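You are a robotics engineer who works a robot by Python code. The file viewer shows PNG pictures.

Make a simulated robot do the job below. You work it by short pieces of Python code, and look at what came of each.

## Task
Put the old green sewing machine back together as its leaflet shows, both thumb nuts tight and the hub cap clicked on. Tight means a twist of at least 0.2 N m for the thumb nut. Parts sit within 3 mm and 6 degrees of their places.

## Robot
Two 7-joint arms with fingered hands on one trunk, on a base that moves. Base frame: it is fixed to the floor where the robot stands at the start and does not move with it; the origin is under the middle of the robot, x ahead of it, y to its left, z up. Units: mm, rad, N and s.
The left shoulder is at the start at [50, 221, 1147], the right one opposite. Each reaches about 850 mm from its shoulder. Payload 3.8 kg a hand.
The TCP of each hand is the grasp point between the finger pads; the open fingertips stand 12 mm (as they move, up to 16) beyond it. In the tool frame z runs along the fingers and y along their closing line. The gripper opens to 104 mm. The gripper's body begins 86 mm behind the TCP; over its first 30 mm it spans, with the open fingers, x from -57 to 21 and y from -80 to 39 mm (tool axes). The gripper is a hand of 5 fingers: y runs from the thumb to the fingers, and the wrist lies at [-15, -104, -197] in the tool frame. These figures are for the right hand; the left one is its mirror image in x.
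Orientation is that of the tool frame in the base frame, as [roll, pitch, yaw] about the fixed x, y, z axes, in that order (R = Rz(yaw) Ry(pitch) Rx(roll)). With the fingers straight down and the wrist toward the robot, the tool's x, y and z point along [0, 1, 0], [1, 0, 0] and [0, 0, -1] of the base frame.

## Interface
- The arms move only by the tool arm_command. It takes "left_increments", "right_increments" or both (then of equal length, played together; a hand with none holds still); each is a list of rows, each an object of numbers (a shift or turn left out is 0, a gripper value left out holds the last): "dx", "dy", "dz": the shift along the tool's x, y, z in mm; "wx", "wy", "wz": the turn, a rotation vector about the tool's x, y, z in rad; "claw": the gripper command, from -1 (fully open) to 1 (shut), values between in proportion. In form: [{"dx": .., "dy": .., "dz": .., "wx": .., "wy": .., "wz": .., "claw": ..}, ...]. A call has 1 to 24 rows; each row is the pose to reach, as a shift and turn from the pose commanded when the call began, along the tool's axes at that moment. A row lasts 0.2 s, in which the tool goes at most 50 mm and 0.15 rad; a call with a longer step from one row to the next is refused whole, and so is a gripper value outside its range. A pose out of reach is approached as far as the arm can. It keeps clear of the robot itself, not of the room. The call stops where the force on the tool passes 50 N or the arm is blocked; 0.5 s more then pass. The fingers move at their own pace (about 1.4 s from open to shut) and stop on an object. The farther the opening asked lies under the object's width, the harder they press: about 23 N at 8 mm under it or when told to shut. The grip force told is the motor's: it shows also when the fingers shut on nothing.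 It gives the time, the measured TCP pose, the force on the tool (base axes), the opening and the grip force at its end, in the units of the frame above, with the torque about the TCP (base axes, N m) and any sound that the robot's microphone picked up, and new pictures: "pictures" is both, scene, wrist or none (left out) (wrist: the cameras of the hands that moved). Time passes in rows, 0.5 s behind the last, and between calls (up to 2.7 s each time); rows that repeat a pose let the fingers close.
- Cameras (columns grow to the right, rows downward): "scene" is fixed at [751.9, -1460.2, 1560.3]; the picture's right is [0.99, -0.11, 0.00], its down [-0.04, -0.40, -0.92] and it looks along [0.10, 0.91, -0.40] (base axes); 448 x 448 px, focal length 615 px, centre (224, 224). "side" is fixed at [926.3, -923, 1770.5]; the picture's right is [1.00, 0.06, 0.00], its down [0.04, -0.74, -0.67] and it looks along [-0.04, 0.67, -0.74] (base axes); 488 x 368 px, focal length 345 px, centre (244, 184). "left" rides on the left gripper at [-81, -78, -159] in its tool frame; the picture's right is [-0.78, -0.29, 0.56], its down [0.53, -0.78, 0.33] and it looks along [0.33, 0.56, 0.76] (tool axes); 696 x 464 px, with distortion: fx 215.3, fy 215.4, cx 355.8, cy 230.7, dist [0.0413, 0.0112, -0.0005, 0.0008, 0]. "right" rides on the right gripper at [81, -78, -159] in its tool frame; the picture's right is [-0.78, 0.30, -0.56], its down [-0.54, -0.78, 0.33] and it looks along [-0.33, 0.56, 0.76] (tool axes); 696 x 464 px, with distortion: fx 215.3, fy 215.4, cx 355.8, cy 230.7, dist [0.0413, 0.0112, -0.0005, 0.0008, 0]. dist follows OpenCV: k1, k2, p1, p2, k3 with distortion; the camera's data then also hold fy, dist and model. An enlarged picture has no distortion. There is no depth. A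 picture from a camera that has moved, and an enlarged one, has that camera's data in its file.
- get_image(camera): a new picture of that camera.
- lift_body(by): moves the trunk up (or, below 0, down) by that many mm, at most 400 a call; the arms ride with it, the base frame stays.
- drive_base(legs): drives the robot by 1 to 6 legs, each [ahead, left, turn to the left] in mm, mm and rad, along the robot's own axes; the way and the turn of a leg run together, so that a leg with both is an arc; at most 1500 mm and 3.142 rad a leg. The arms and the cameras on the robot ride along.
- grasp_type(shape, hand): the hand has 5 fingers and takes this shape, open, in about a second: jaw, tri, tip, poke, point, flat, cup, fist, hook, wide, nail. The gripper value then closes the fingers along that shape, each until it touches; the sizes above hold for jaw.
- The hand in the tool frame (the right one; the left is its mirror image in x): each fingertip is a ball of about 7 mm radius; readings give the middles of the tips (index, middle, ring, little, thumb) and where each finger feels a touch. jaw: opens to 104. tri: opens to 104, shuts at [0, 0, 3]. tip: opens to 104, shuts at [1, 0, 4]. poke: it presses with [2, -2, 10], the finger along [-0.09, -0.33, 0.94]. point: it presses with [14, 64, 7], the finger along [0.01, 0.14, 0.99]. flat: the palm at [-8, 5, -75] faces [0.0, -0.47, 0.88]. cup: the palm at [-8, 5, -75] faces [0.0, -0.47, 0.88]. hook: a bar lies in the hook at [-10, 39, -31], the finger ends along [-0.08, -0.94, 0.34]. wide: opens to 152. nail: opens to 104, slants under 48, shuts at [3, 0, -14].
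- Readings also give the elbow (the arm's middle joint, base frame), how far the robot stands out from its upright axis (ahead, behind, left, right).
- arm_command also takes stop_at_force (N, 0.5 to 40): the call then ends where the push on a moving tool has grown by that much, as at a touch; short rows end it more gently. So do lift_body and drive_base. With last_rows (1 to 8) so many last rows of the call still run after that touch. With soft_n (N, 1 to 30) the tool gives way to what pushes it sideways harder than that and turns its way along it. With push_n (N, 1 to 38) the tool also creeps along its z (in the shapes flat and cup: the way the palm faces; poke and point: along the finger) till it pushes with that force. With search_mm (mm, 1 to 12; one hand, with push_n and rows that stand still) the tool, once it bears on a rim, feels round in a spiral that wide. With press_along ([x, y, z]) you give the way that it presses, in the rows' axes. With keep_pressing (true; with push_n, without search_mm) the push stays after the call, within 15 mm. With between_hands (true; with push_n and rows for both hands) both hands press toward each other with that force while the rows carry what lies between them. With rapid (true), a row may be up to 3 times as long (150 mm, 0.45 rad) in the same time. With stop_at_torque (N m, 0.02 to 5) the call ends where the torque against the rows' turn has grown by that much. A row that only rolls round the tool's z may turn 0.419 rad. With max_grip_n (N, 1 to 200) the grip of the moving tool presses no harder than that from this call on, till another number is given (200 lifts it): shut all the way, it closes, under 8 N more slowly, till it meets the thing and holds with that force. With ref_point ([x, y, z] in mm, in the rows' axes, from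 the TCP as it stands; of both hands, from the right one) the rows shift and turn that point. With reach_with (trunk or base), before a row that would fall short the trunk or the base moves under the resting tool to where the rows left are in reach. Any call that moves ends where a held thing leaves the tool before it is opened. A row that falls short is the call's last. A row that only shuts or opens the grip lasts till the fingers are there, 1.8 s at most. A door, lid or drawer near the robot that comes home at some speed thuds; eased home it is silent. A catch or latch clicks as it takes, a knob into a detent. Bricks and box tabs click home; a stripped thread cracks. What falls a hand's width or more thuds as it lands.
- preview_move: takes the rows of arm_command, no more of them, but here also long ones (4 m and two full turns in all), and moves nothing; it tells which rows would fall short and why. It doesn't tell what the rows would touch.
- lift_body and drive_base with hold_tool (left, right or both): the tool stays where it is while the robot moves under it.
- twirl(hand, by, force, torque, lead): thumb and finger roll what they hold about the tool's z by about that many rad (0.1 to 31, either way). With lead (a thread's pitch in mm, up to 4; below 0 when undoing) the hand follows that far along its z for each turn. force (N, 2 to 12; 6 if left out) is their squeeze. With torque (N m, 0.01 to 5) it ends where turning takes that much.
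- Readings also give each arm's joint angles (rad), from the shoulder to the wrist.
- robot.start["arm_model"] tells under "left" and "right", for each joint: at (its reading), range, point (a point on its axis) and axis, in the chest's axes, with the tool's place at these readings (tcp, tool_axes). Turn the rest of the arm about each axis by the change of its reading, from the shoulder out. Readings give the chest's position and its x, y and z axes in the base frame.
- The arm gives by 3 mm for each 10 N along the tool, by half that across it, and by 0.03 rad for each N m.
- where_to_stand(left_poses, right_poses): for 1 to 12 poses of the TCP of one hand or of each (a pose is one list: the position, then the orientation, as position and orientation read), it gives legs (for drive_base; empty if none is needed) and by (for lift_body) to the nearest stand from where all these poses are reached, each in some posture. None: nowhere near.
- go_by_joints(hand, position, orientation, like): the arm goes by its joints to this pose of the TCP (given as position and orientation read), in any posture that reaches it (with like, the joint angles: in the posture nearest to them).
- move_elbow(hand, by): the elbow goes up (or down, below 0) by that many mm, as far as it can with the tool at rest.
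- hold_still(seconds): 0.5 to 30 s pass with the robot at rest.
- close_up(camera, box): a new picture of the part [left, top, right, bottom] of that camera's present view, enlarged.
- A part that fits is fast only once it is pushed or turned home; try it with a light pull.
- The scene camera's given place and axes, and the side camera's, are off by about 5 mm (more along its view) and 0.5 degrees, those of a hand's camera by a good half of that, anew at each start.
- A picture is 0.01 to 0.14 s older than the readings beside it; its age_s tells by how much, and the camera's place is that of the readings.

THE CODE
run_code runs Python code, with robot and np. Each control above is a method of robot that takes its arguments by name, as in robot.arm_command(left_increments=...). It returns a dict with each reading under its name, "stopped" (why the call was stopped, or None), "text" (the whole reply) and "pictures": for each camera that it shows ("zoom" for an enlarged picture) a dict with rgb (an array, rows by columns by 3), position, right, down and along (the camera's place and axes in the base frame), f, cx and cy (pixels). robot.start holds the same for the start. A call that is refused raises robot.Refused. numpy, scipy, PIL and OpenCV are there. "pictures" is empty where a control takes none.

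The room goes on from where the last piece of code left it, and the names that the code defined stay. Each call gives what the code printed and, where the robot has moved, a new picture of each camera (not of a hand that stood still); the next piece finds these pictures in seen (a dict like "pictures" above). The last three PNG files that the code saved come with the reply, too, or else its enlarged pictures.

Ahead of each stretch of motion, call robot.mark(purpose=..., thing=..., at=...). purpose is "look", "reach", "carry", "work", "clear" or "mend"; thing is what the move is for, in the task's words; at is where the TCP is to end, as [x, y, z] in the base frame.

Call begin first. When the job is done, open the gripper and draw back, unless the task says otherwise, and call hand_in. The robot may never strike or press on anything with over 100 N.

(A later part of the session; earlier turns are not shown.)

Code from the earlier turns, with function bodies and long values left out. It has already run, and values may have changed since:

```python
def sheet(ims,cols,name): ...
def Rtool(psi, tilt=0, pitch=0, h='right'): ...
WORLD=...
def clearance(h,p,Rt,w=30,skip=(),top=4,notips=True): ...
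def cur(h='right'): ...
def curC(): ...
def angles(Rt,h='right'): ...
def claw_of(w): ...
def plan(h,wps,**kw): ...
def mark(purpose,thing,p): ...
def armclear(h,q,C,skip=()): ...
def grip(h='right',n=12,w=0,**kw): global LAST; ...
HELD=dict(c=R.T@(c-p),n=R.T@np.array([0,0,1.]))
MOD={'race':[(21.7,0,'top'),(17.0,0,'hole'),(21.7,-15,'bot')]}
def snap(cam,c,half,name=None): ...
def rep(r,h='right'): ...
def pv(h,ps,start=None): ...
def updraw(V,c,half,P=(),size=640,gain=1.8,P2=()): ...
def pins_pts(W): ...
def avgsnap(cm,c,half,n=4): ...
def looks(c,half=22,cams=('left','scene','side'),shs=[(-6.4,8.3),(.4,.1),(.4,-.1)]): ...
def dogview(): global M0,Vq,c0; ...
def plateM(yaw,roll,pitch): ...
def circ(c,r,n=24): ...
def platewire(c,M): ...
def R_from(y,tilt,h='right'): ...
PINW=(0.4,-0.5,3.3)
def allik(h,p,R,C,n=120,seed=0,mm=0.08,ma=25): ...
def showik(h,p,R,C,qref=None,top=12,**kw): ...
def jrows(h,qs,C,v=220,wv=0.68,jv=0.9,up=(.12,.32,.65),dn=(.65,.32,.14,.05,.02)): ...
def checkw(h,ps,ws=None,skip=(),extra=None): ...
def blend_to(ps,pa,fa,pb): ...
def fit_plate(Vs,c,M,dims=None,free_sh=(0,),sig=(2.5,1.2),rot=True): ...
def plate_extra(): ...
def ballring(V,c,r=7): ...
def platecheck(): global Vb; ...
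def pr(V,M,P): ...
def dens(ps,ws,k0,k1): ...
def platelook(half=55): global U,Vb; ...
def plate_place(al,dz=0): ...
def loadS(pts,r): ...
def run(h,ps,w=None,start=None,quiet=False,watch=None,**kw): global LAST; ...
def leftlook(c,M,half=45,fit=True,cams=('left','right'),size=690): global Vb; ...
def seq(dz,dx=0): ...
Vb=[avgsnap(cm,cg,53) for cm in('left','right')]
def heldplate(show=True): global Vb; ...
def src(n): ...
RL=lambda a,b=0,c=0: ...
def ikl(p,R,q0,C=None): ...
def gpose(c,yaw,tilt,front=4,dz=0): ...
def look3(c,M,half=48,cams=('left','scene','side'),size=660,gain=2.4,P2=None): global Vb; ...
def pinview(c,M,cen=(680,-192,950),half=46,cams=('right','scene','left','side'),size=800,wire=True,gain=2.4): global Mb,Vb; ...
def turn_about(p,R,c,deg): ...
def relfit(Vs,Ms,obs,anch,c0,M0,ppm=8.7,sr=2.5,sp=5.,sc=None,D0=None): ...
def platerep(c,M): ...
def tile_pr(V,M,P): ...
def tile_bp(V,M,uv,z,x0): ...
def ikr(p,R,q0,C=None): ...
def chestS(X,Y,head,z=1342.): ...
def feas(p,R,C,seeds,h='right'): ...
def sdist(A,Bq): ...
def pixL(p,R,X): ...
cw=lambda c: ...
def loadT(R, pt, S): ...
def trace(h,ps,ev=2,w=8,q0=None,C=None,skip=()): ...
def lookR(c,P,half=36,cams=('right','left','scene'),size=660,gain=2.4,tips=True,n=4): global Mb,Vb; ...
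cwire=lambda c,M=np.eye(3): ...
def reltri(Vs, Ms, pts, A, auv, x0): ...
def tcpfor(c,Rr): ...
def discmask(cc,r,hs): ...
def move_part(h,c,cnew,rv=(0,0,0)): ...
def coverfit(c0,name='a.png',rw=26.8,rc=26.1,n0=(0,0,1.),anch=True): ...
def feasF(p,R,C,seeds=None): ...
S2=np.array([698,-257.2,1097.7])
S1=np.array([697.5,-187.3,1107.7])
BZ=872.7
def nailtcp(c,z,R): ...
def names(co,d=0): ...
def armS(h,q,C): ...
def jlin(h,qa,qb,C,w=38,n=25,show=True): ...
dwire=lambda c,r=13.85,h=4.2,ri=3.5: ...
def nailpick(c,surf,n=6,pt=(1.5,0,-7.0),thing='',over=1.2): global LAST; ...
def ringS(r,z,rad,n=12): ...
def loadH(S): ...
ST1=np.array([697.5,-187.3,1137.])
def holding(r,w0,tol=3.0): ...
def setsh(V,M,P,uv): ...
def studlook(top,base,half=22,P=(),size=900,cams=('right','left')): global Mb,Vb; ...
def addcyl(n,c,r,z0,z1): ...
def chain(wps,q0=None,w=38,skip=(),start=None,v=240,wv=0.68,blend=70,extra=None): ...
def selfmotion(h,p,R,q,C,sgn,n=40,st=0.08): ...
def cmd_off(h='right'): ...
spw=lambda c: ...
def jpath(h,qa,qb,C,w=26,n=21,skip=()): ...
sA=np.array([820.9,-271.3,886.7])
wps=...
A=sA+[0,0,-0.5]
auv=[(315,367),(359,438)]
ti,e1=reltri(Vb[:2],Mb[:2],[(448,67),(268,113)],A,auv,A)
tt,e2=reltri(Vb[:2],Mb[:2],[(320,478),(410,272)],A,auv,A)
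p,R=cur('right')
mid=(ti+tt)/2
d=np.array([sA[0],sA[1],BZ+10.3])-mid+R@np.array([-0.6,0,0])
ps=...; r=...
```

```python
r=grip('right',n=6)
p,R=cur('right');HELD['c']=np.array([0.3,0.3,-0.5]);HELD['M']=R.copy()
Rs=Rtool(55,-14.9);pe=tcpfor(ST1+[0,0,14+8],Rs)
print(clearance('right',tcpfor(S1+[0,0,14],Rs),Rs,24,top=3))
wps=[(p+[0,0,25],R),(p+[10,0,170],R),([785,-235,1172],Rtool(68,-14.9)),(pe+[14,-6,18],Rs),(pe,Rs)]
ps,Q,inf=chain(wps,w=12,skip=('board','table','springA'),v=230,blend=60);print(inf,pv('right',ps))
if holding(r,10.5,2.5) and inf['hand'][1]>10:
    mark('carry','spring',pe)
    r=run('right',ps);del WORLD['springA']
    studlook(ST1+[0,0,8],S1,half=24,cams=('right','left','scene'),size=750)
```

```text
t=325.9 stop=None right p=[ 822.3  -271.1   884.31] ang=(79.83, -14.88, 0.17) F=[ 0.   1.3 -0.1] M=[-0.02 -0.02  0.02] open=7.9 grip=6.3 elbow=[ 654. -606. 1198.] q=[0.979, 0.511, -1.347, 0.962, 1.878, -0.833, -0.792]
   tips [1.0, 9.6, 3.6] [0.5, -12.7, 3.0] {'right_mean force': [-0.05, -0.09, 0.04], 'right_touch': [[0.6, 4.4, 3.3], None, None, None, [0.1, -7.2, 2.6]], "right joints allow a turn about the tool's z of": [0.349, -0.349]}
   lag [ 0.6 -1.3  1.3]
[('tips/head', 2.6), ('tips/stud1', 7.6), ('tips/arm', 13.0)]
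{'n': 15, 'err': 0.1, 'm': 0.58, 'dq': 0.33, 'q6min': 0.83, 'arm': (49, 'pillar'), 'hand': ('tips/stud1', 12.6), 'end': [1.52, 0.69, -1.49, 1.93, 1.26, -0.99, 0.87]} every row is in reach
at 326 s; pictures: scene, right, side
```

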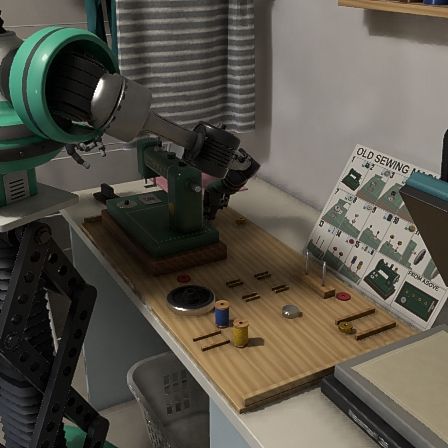

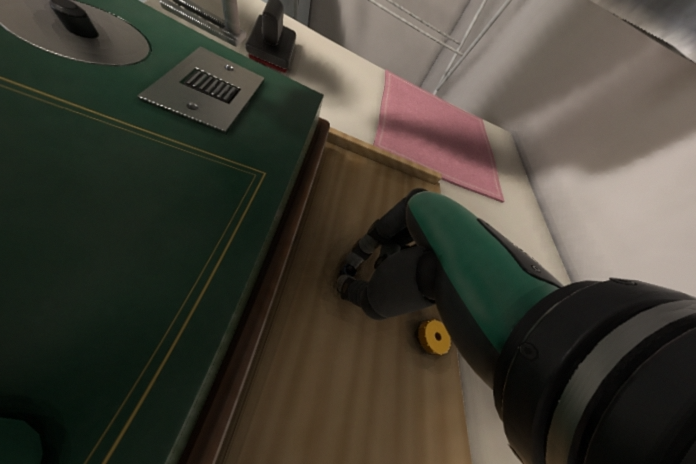

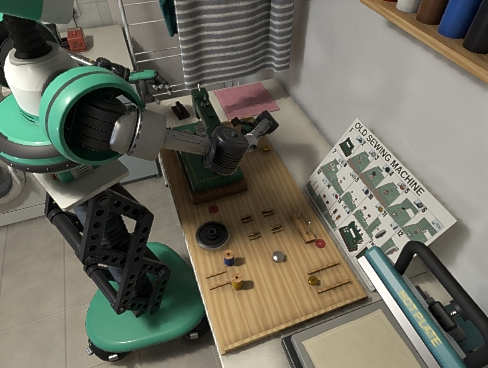

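```python
print(sA, HELD if not hasattr(HELD,'shape') else HELD.shape)
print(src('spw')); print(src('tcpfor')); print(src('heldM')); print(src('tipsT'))
print(pe, len(ps)); 
for p_,R_ in ps: print(p_.round(1), np.round(angles(R_),1))
lookR(sA+[0,0,-3],spw(sA),half=22,cams=('right','left','scene'),size=640)
```

```text
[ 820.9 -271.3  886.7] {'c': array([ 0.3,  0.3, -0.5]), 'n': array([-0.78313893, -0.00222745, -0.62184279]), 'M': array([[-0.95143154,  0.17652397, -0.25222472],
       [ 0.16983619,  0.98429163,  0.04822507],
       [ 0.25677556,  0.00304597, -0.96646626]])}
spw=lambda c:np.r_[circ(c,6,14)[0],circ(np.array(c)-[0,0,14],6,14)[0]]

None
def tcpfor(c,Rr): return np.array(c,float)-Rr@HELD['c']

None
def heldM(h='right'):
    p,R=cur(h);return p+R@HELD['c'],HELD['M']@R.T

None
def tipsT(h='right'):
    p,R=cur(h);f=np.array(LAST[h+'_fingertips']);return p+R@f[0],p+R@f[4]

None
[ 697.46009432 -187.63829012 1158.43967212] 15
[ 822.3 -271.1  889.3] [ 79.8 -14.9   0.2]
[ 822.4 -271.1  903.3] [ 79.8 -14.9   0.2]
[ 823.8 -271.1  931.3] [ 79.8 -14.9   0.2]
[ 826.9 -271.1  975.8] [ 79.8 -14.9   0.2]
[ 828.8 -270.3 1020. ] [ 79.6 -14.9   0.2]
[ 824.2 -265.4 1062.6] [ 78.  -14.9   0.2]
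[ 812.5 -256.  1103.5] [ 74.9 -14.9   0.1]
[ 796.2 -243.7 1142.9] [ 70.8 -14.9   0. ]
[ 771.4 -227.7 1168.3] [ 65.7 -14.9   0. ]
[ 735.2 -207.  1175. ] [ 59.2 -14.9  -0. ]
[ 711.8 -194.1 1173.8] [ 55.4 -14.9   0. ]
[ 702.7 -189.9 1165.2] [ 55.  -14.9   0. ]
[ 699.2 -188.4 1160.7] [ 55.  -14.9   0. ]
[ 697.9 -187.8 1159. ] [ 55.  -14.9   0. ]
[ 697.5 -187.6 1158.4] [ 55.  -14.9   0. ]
at 326 s; pictures: a.png
```

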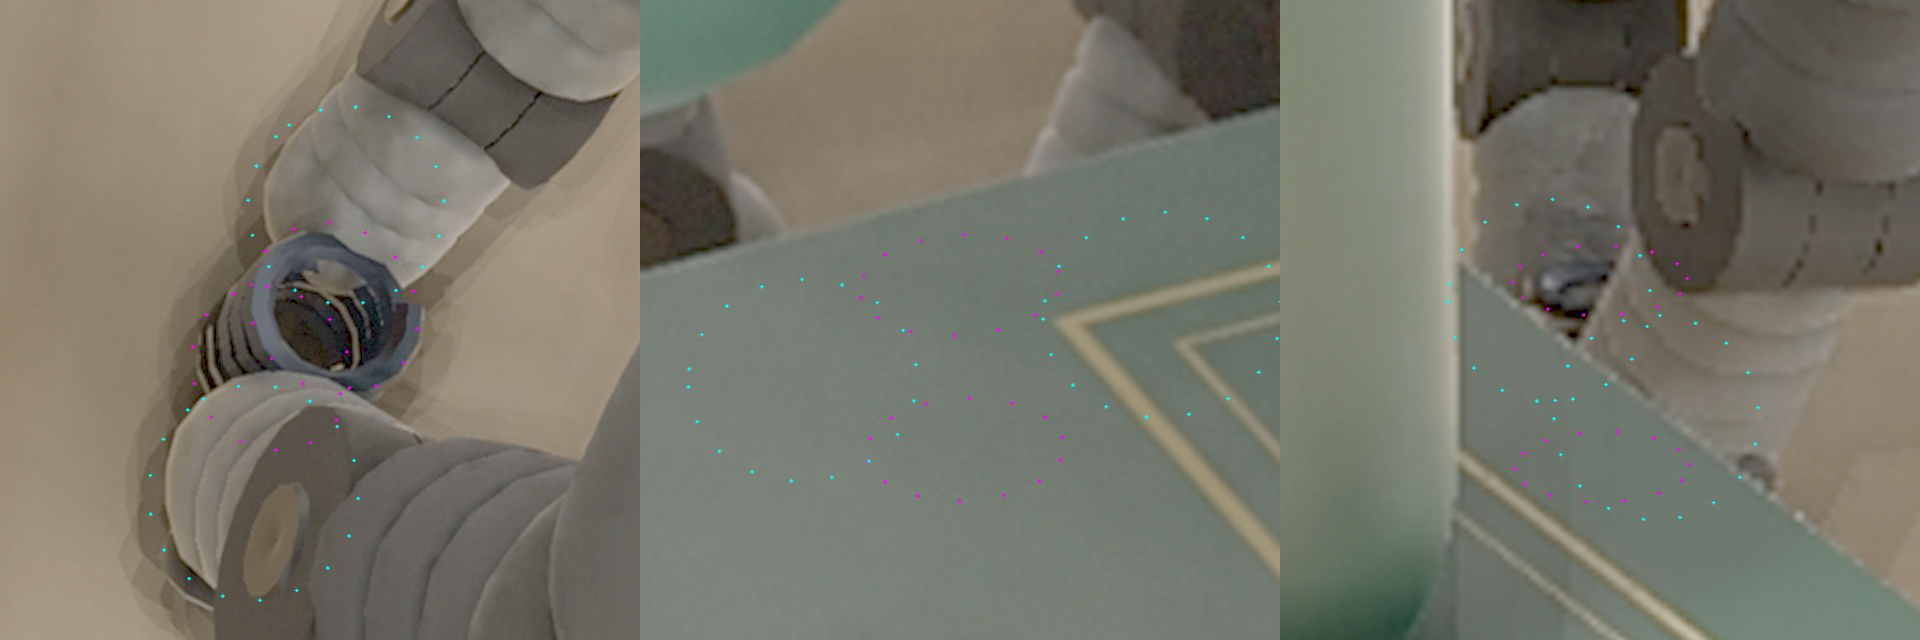

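```python
mark('carry','spring',pe)
r=run('right',ps)
WORLD.pop('springA',None)
print(r.get('right_touch'),r['right_opening'])
studlook(ST1+[0,0,8],S1,half=24,cams=('right','left','scene'),size=750)
```

```text
t=329.3 stop=None right p=[ 698.53 -188.62 1160.07] ang=(54.84, -15.15, -0.17) F=[0. 0. 0.] M=[-0.03 -0.03 -0.02] open=7.9 grip=6.0 elbow=[ 692. -642. 1334.] q=[1.543, 0.698, -1.52, 1.925, 1.278, -0.969, 0.871]
   tips [1.0, 9.6, 3.6] [0.5, -12.7, 3.0] {'right_touch': [[1.3, 4.6, 4.1], None, None, None, [0.0, -8.5, 2.9]], "right joints allow a turn about the tool's z of": [2.793, -3.142]}
   lag [ 0.5 -0.8  0.7]
[[1.3, 4.6, 4.1], None, None, None, [0.0, -8.5, 2.9]] 7.9
at 329 s; pictures: scene, right, side, a.png
```

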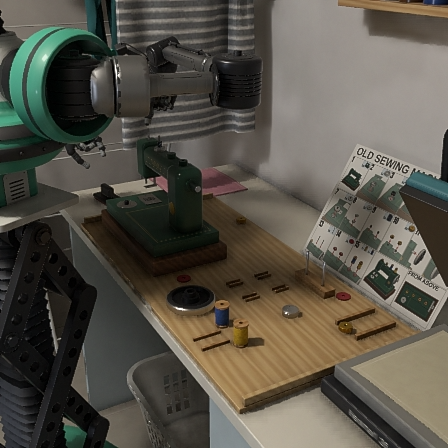

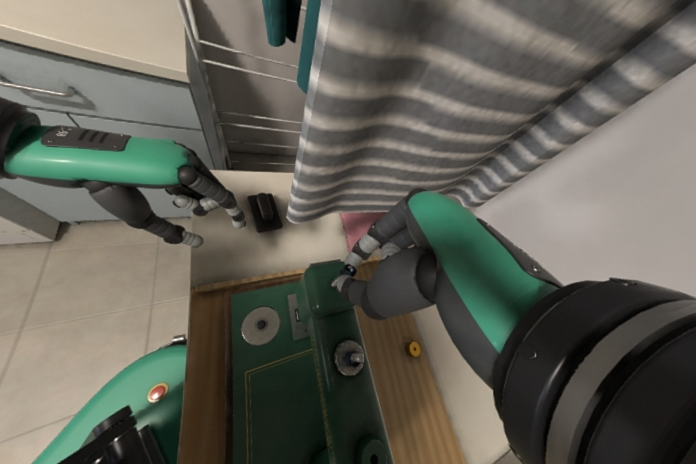

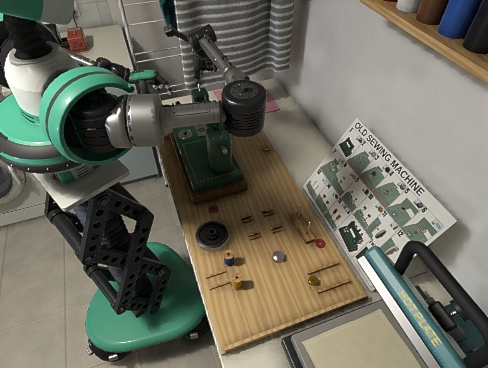

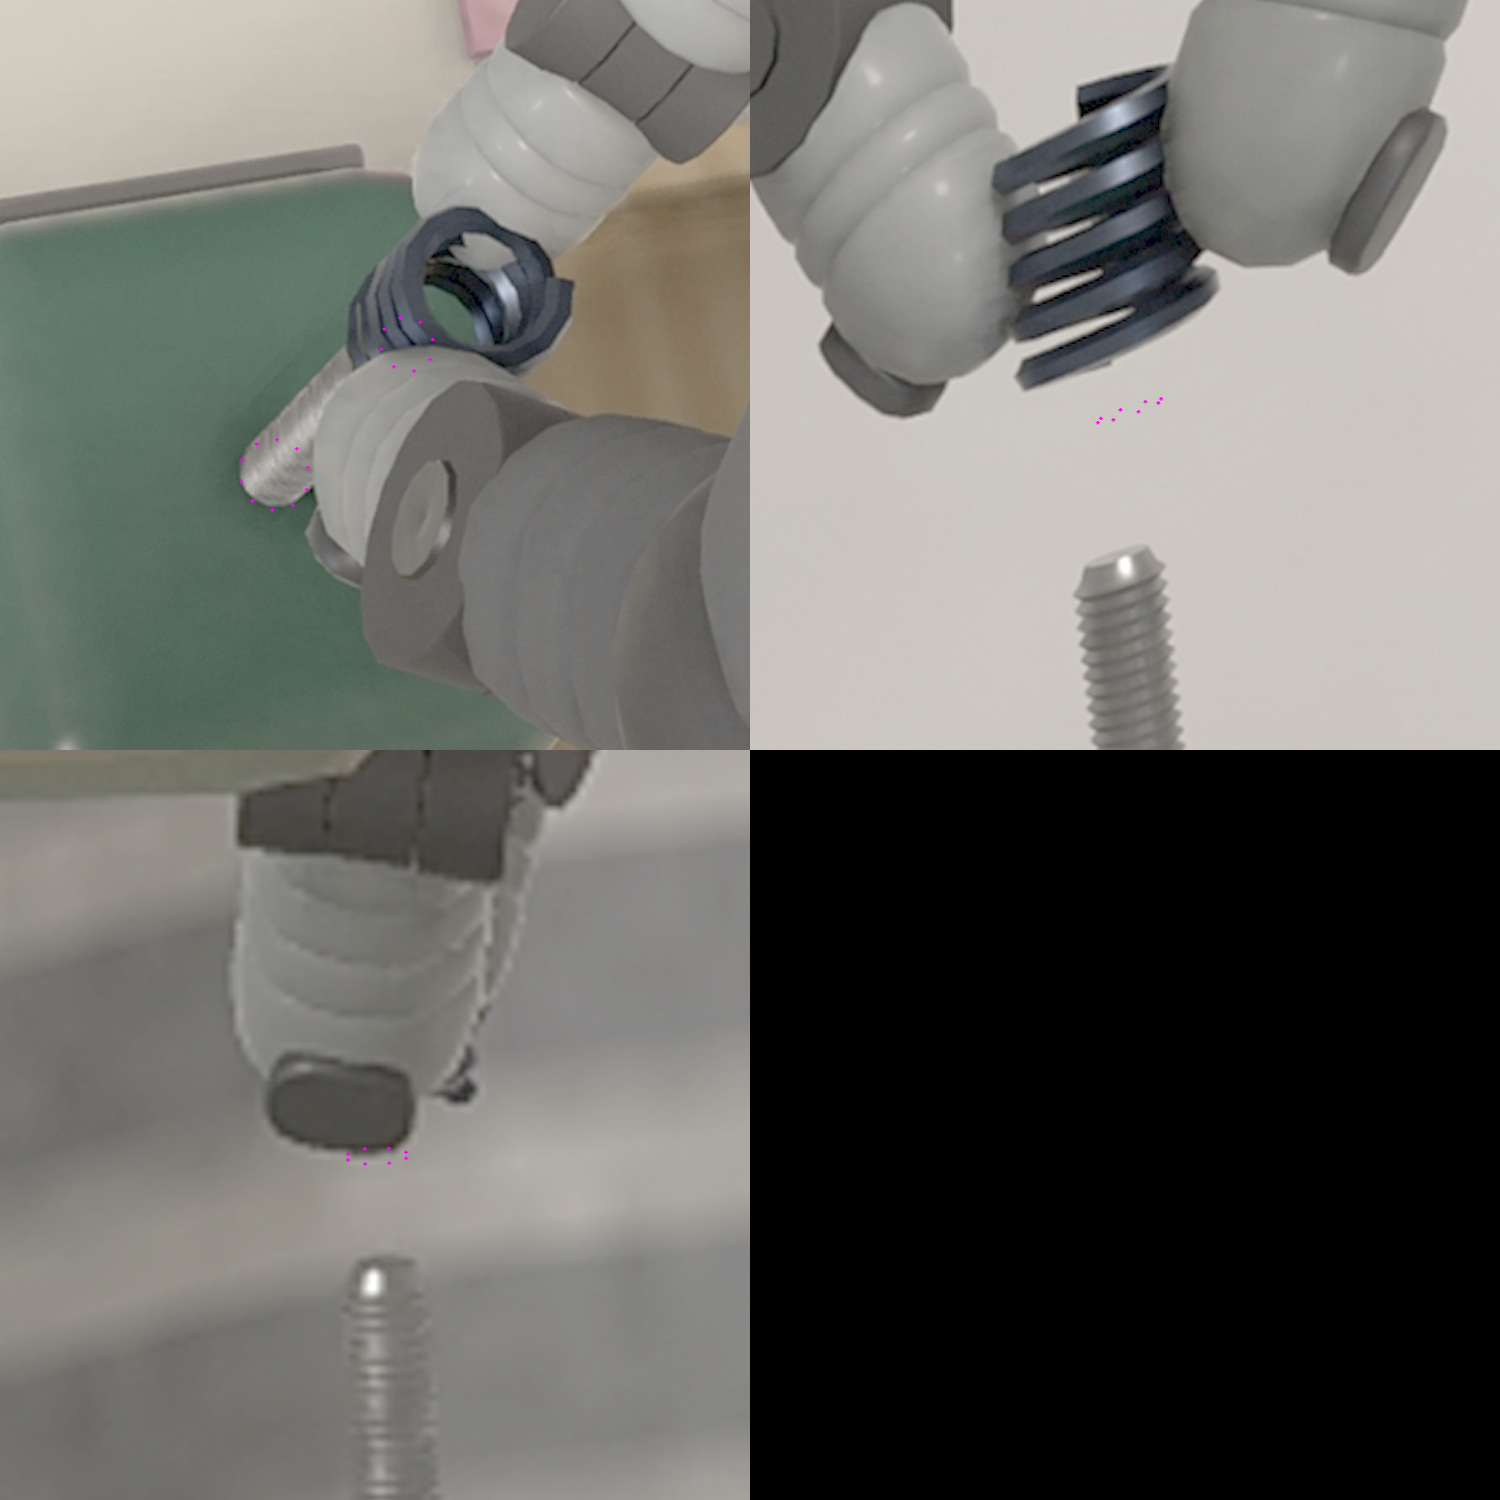

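```python
# anchors
a0=tile_pr(Vb[0],Mb[0],ST1)+(np.array([275,472])-tile_pr(Vb[0],Mb[0],S1))
cb,res=reltri(Vb,Mb,[None,(368,340),(383,345)],ST1,[a0,(368,557),(386,510)],ST1+[0,0,12]);print('bottom',(cb-ST1).round(1),res)
ct,res=reltri(Vb,Mb,[(481,290),(338,125),None],ST1,[a0,(368,557),(386,510)],ST1+[0,0,26]);print('top',(ct-ST1).round(1),res)
print(tile_pr(Vb[0],Mb[0],cb), cur('right')[0]-ST1)
```

```text
bottom [-0.2 -1.6 11.7] [ 4.  5.  0. -7.]
top [ 0.  -1.1 23.8] [ 0. -0.  0.  0.]
[424.19860566 350.74481629] [ 1.03492567 -1.31612665 23.06998619]
at 329 s; pictures: none, as the robot has not moved
```

```python
p,R=cur('right')
pe=p+np.array([0.1,1.4,-9.7])
mark('carry','spring',pe+[0,0,-30])
r=run('right',plan('right',[(pe,R)],v=60))
studlook(ST1,S1,half=20,cams=('right','left','scene'),size=700)
```

```text
t=330.2 stop=None right p=[ 698.82 -186.76 1149.69] ang=(55.0, -15.02, -0.29) F=[-0.2 -0.9  1. ] M=[-0.01  0.04  0.02] open=7.9 grip=5.9 elbow=[ 692. -641. 1331.] q=[1.525, 0.693, -1.529, 1.918, 1.257, -0.955, 0.874]
   tips [1.0, 9.6, 3.6] [0.5, -12.7, 3.0] {'right_touch': [[1.5, 5.0, 3.9], None, None, None, [-0.1, -8.1, 3.2]], "right joints allow a turn about the tool's z of": [2.793, -3.142]}
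   lag [ 0.5 -1.2  1.4]
at 330 s; pictures: scene, right, side, a.png
```

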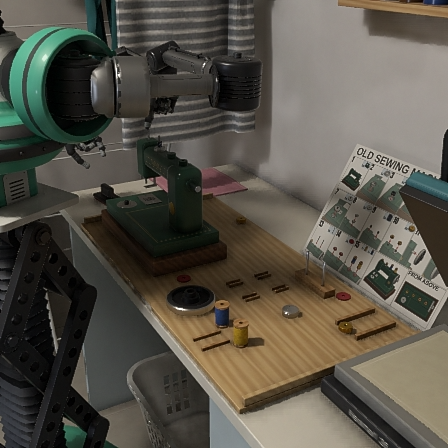

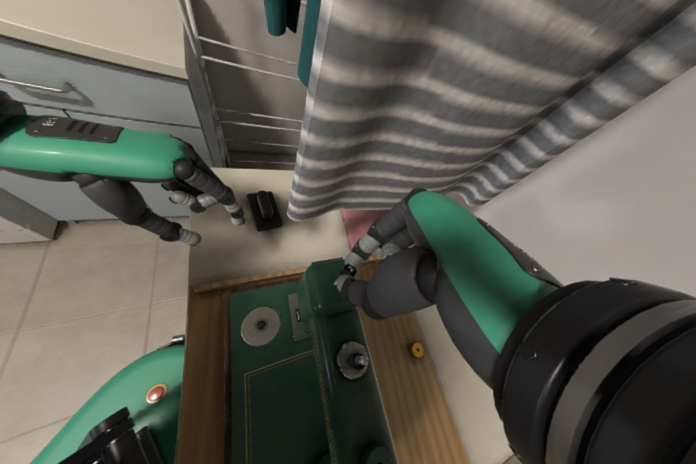

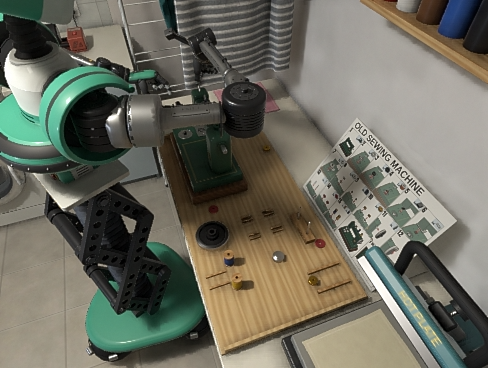

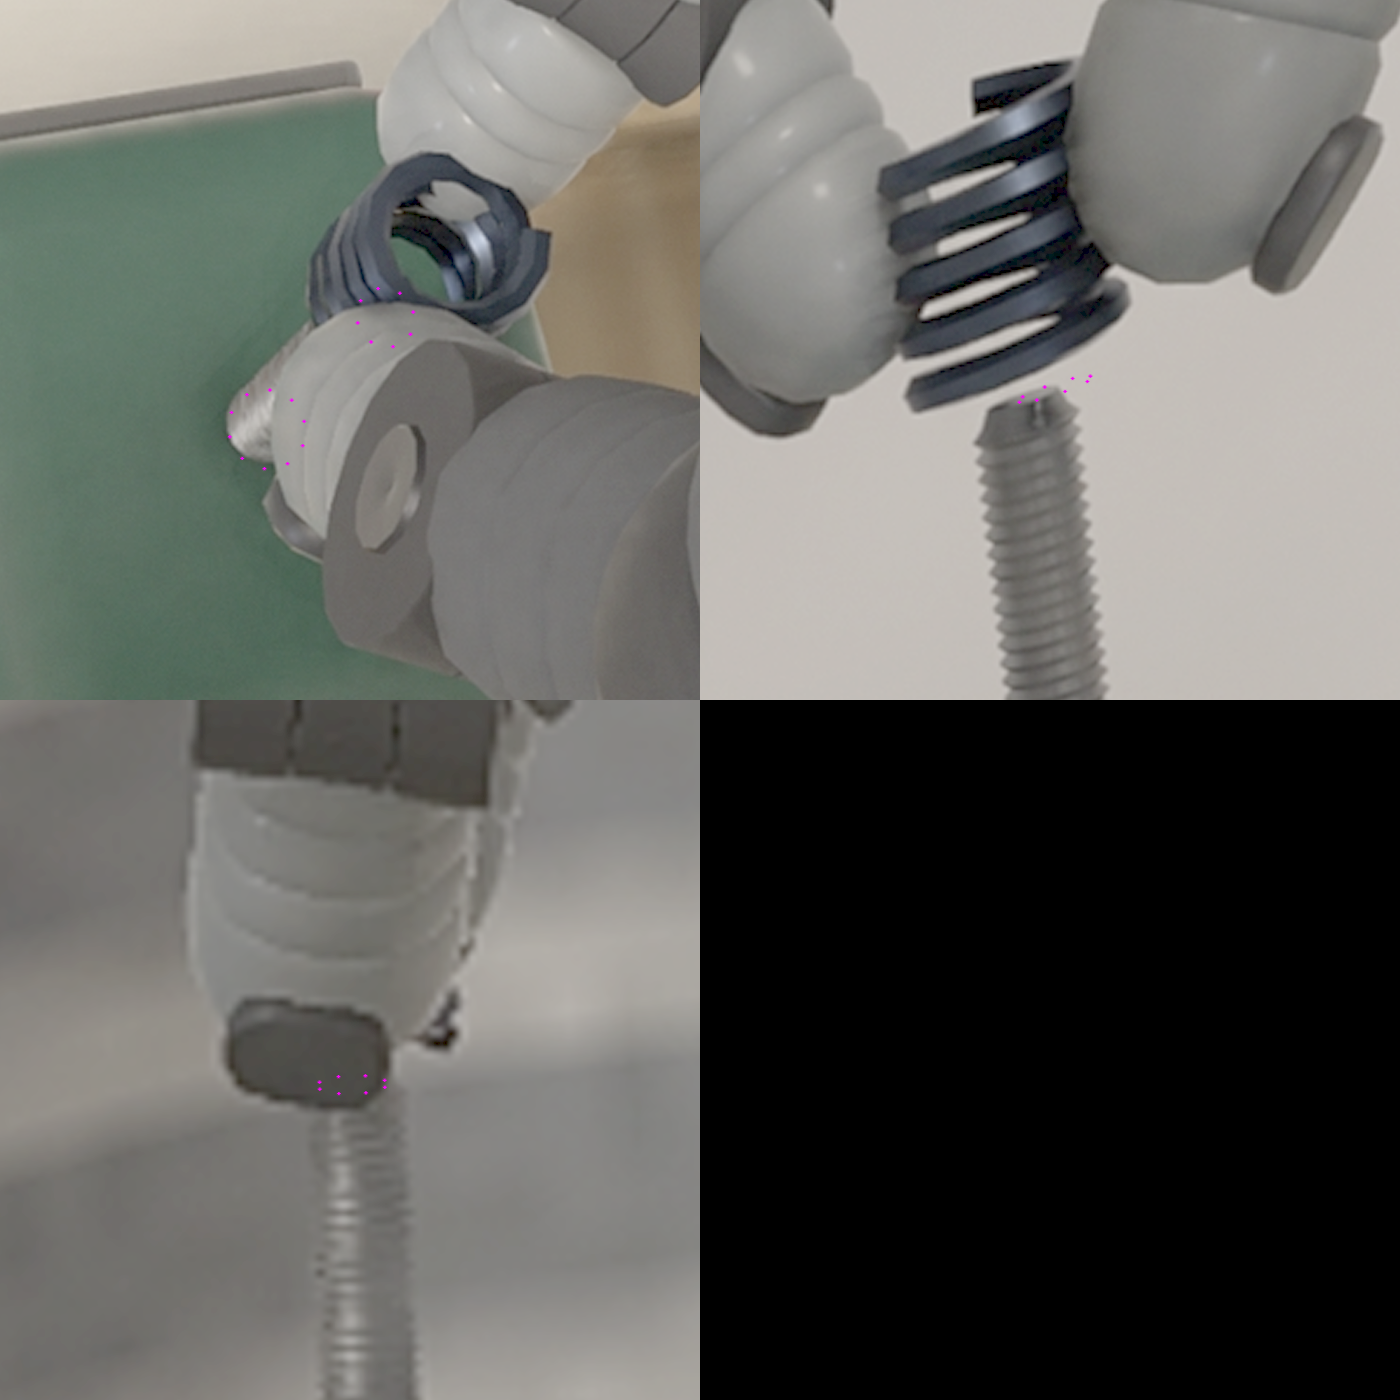

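```python
p,R=cur('right')
pe=np.array([p[0],p[1],1122.3])
r=run('right',plan('right',[(pe,R)],v=25),stop_at_force=3)
studlook(ST1+[0,0,-16],S1,half=24,cams=('right','left','scene'),size=600)
```

```text
t=331.8 stop=None right p=[ 698.9  -186.65 1121.58] ang=(54.97, -15.11, -0.18) F=[0.  0.1 0.1] M=[ 0.03 -0.01  0.02] open=7.9 grip=6.2 elbow=[ 690. -641. 1317.] q=[1.477, 0.691, -1.553, 1.913, 1.197, -0.916, 0.885]
   tips [1.0, 9.6, 3.6] [0.5, -12.7, 3.0] {'right_touch': [[1.0, 4.9, 4.3], None, None, None, [-0.5, -8.2, 3.1]], "right joints allow a turn about the tool's z of": [2.618, -3.142]}
   lag [ 0.4 -1.2  2.2]
at 332 s; pictures: scene, right, side, a.png
```

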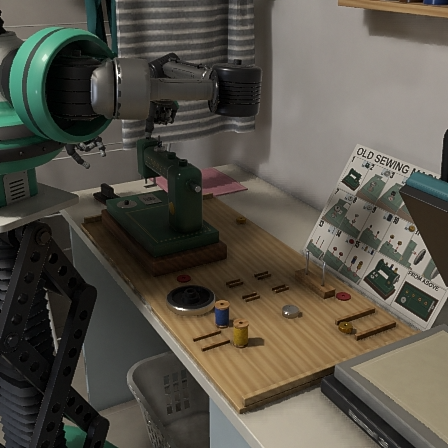

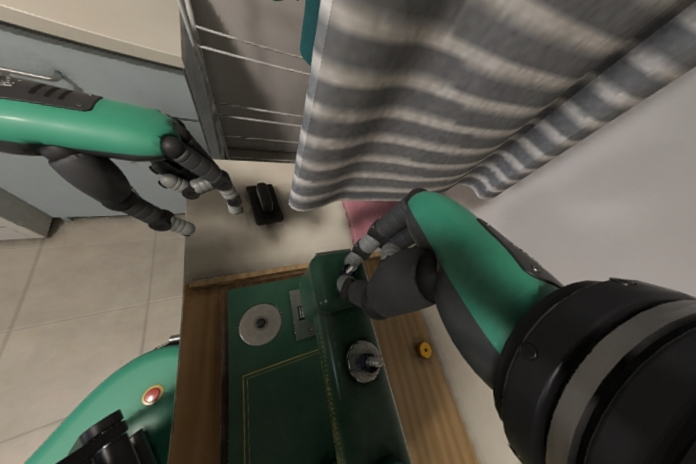

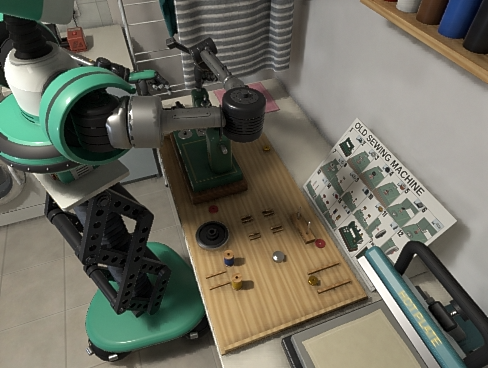

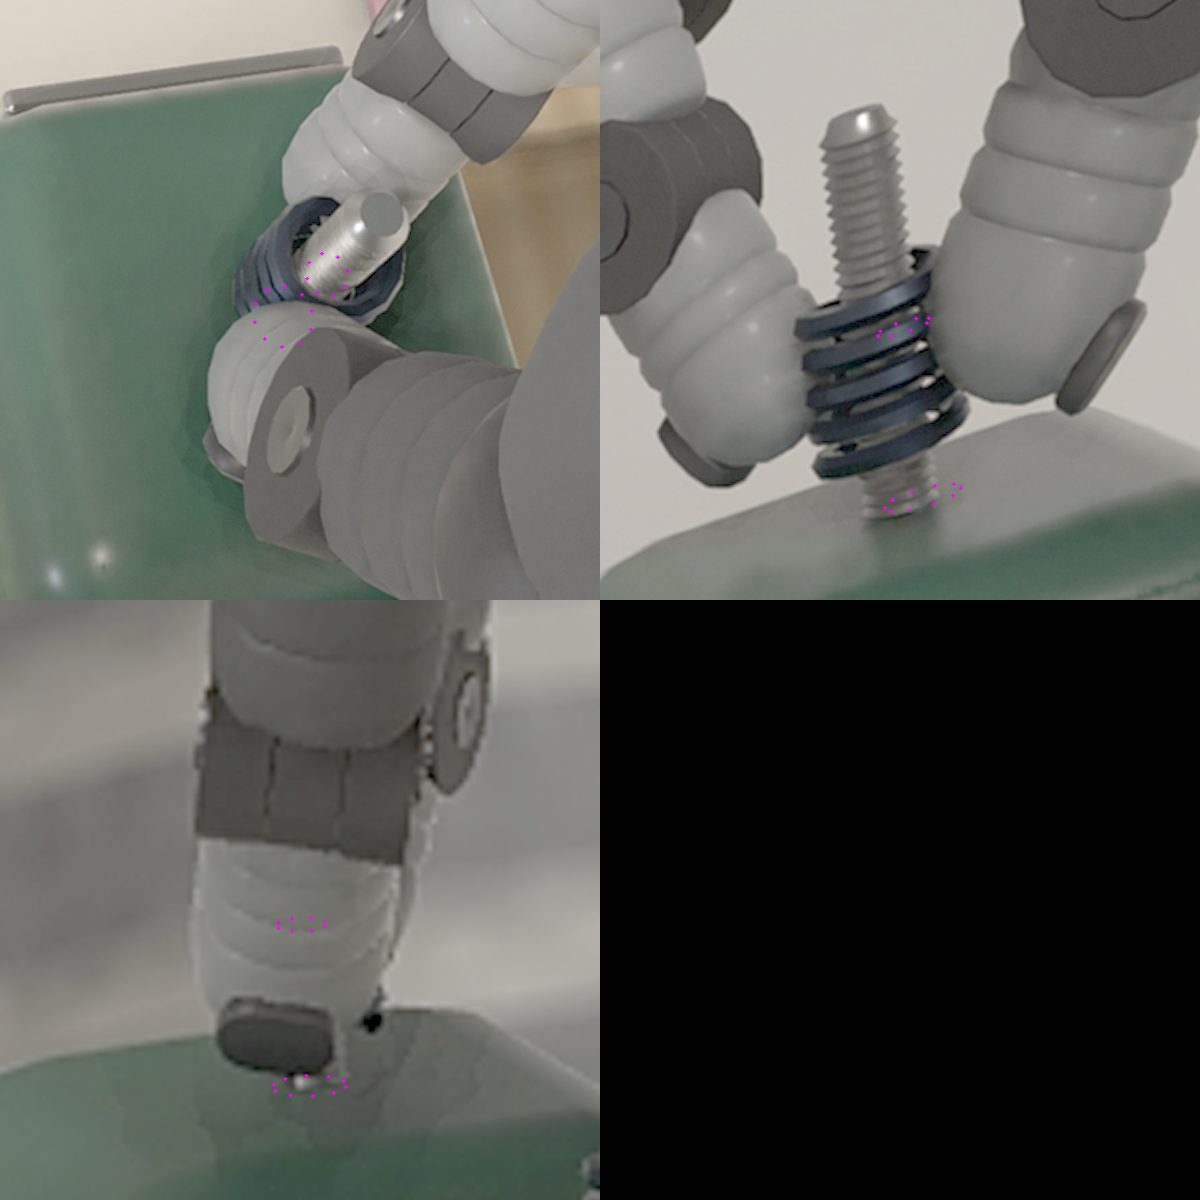

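```python
print({k:(type(v).__name__) for k,v in WORLD.items()})
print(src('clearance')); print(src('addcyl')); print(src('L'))
nA=np.array([909,-308.7,886.8])
p,R=cur('right')
for psi in (45,55,65,75,85):
    Rn=Rtool(psi,0)
    wps=[(p+[0,0,50],R),([790,-225,1175],Rtool((55+psi)/2,-7)),([885,-295,1060],Rn),(nA+[0,0,40],Rn),(nA+[0,0,-1],Rn)]
    ps,Q,info=chain(wps,w=42,skip=('nutA',));print(psi,info,[clearance('right',nA+[0,0,-1],Rn,42,('nutA',),3)])
```

```text
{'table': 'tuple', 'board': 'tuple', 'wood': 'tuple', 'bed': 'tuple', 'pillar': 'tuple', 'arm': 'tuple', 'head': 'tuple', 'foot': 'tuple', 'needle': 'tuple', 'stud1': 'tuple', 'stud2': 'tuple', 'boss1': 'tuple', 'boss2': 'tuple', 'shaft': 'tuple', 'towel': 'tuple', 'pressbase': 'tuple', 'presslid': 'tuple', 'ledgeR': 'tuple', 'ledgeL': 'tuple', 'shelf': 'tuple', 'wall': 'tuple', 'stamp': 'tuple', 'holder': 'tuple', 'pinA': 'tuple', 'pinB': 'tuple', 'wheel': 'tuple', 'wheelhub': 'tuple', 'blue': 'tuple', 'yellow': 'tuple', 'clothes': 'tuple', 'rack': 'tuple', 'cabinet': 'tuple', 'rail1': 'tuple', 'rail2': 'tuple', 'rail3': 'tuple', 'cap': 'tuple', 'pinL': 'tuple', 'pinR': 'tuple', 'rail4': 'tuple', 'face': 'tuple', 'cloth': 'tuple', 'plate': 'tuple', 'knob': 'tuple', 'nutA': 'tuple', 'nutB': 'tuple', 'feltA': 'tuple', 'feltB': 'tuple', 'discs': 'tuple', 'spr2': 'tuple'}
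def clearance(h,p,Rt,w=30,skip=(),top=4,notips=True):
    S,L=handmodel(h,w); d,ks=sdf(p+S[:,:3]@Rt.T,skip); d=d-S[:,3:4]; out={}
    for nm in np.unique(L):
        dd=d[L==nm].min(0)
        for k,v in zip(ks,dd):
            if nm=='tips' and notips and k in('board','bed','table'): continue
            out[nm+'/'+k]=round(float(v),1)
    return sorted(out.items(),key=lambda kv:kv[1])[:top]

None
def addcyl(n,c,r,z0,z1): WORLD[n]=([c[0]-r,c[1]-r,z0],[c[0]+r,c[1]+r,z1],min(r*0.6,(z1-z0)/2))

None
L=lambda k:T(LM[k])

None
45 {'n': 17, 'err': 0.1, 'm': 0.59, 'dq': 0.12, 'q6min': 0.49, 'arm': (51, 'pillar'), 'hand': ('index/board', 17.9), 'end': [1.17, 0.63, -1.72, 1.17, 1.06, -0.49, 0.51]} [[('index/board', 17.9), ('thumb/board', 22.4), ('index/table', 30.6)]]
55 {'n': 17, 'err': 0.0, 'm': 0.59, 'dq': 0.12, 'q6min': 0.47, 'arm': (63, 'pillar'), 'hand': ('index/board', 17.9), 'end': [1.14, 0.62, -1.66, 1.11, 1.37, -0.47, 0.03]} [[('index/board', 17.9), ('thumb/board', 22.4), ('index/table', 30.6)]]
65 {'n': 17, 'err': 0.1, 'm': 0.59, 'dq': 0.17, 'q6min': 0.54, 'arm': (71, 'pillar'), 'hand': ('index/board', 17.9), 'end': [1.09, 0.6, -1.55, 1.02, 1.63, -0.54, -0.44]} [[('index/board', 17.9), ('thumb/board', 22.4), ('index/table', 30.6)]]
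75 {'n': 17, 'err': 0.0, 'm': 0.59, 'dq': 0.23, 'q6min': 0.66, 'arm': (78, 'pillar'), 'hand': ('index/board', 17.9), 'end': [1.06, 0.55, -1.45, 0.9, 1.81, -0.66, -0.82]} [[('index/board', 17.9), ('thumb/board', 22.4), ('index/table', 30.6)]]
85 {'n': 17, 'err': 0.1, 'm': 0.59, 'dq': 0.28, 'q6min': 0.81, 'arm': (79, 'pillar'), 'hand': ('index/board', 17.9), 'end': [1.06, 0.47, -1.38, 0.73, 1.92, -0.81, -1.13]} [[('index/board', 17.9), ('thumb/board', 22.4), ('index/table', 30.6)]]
at 332 s; pictures: none, as the robot has not moved
```

```python
p,R=cur('right')
mark('clear','spring',p+[0,0,50])
r=robot.arm_command(right_increments=[{'claw':claw_of(26)}]);LAST=r;rep(r,'right')
addcyl('spr1',S1,6,1107.7,1121.7)
Rn=Rtool(55,0)
ph=nA+[0,0,24]
wps=[(p+[0,0,52],R),([790,-225,1175],Rtool(55,-7)),([890,-297,1040],Rn),(ph,Rn)]
ps,Q,info=chain(wps,w=42,skip=('nutA',),blend=60);print(info)
ws=[None]*3+[44]*(len(ps)-3)
checkw('right',ps,ws,skip=('nutA',))
print([ (p_-p).round(0).tolist() for p_,_ in ps[:5]])
```

```text
t=333.3 stop=None right p=[ 698.85 -186.67 1121.79] ang=(54.96, -15.13, -0.17) F=[-0.1 -0.5  0.7] M=[0.03 0.03 0.04] open=27.9 grip=0.0 elbow=[ 690. -641. 1317.] q=[1.477, 0.691, -1.553, 1.913, 1.197, -0.916, 0.885]
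   tips [0.1, 21.0, 4.7] [0.0, -21.0, 2.9] {'right_mean force': [-0.21, -0.06, -0.01], "right joints allow a turn about the tool's z of": [2.618, -3.142]}
   lag [ 0.5 -1.4  2.1]
{'n': 16, 'err': 0.0, 'm': 0.59, 'dq': 0.12, 'q6min': 0.51, 'arm': (72, 'pillar'), 'hand': ('tips/stud2', 42.8), 'end': [1.19, 0.66, -1.66, 1.19, 1.34, -0.51, 0.08]}
16 rows; hand [6, 8, 21, 42, 59, 77, 88, 107, 91, 71, 50, 49, 50, 45, 43, 42] ('tips/spr1', 6.2) arm (72, 'pillar') ikerr 0.0 margin 0.6 end [ 1.19  0.66 -1.66  1.18  1.34 -0.51  0.08]
  steps 46 0.06 every row is in reach
[[-0.0, -0.0, 5.0], [-0.0, -0.0, 19.0], [4.0, -2.0, 43.0], [38.0, -16.0, 53.0], [77.0, -34.0, 48.0]]
at 333 s; pictures: scene, right, side
```

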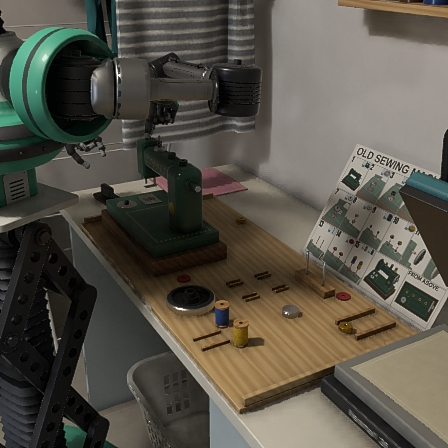

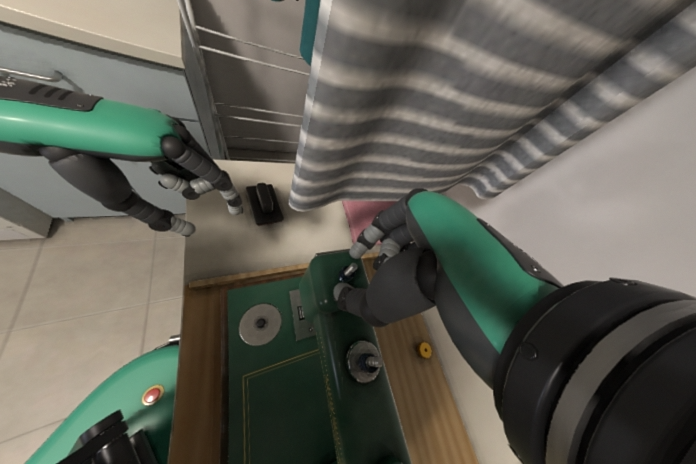

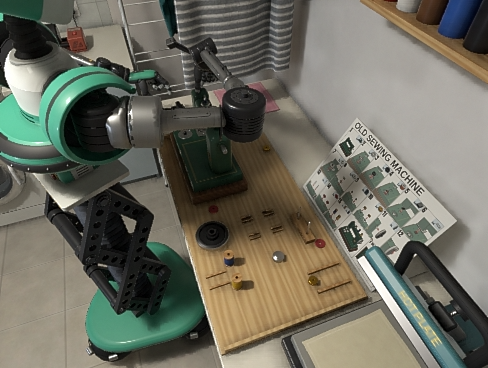

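```python
mark('reach','thumb nut',nA+[0,0,-1])
r=run('right',ps,w=ws)
nutw=lambda c:np.r_[circ(c,13,24)[0],circ(np.array(c)-[0,0,10],13,24)[0],circ(c,3,8)[0]]
lookR(nA+[0,0,0],nutw(nA),half=36,cams=('right','scene','side'),size=640)
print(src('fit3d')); print(MOD.keys())
```

```text
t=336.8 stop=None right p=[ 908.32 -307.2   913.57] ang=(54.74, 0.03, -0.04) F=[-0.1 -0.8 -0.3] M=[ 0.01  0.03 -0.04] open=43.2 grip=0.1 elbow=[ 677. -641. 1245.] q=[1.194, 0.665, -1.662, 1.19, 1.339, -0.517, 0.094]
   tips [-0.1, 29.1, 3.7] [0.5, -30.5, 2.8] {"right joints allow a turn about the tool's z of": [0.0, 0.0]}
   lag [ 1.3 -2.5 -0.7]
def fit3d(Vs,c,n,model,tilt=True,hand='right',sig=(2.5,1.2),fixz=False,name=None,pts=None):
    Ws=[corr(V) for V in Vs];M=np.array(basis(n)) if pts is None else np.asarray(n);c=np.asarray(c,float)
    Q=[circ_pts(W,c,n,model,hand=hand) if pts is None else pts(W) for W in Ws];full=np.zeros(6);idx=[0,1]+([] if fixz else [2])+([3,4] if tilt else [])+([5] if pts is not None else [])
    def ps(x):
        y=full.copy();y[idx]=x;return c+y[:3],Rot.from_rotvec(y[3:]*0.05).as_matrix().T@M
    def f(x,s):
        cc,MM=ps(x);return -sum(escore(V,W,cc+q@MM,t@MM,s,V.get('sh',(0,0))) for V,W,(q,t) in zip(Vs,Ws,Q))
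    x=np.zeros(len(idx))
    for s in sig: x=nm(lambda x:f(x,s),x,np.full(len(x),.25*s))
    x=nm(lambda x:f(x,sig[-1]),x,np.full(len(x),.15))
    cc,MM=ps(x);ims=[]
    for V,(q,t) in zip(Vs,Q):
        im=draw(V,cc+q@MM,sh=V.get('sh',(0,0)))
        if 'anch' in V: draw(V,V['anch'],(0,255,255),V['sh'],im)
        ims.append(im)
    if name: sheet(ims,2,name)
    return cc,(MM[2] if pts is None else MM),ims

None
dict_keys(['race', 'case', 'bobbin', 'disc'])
at 337 s; pictures: scene, right, side, a.png
```

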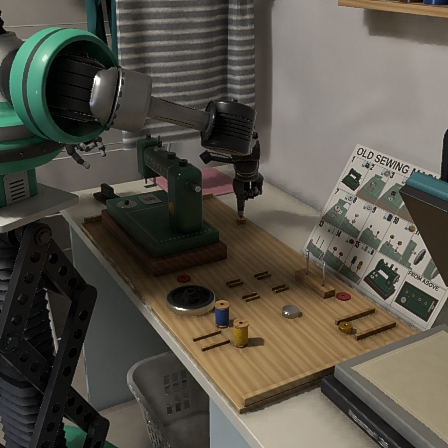

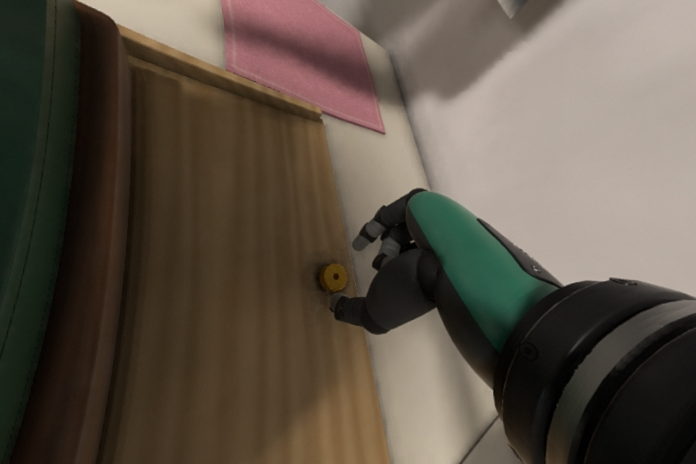

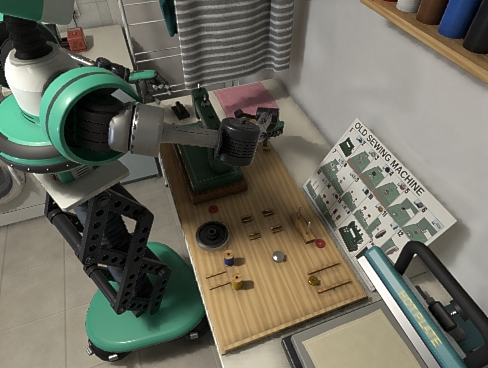

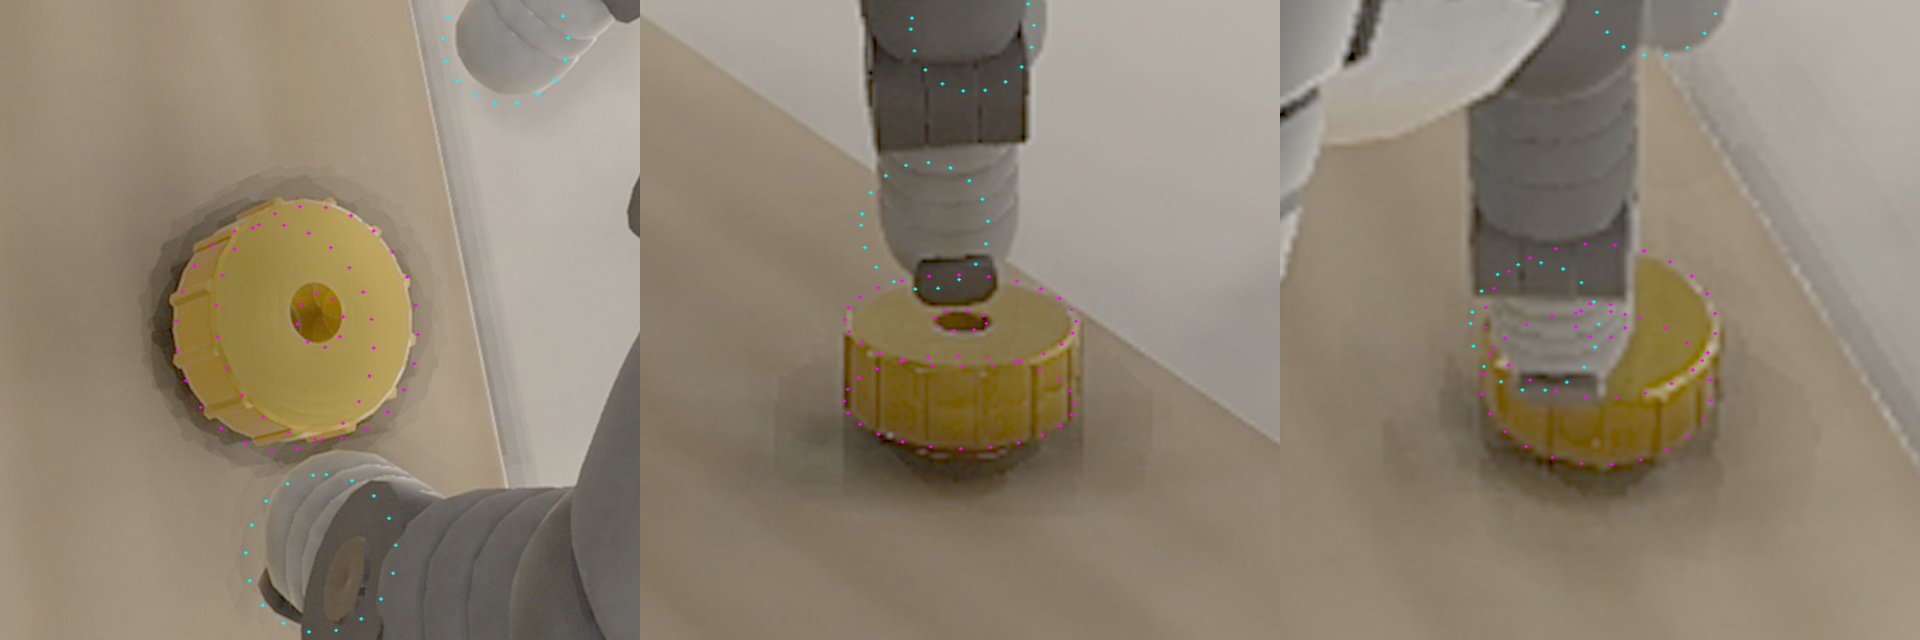

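```python
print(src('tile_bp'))
p,R=cur('right')
n0=tile_bp(Vb[0],Mb[0],(316,312),886.8);print('nut by right cam',n0.round(1),'in tool',(R.T@(n0-p)).round(1))
for V,M in zip(Vb,Mb):
    print([tile_pr(V,M,p+R@np.array([-0.7,s*29.6,2.5])).round(0) for s in (1,-1)], tile_pr(V,M,n0).round(0))
```

```text
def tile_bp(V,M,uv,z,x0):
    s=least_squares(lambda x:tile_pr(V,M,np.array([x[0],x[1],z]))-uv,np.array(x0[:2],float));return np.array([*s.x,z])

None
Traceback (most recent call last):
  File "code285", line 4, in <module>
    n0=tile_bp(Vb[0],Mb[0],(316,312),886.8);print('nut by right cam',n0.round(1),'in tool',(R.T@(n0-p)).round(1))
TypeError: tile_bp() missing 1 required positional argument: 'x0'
at 337 s; pictures: none, as the robot has not moved
```

```python
p,R=cur('right')
n0=tile_bp(Vb[0],Mb[0],(316,312),886.8,nA);print('nut by right cam',n0.round(1),'in tool',(R.T@(n0-p)).round(1))
for V,M in zip(Vb,Mb):
    print([tile_pr(V,M,p+R@np.array([-0.7,s*29.6,2.5])).round(0) for s in (1,-1)], tile_pr(V,M,n0).round(0))
```

```text
nut by right cam [ 908.7 -307.8  886.8] in tool [-0.6 -0.2 26.8]
[array([517.,  37.]), array([336., 548.])] [316. 312.]
[array([338.,  18.]), array([296., 220.])] [313. 318.]
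[array([383., -17.]), array([267., 321.])] [314. 315.]
at 337 s; pictures: none, as the robot has not moved
```

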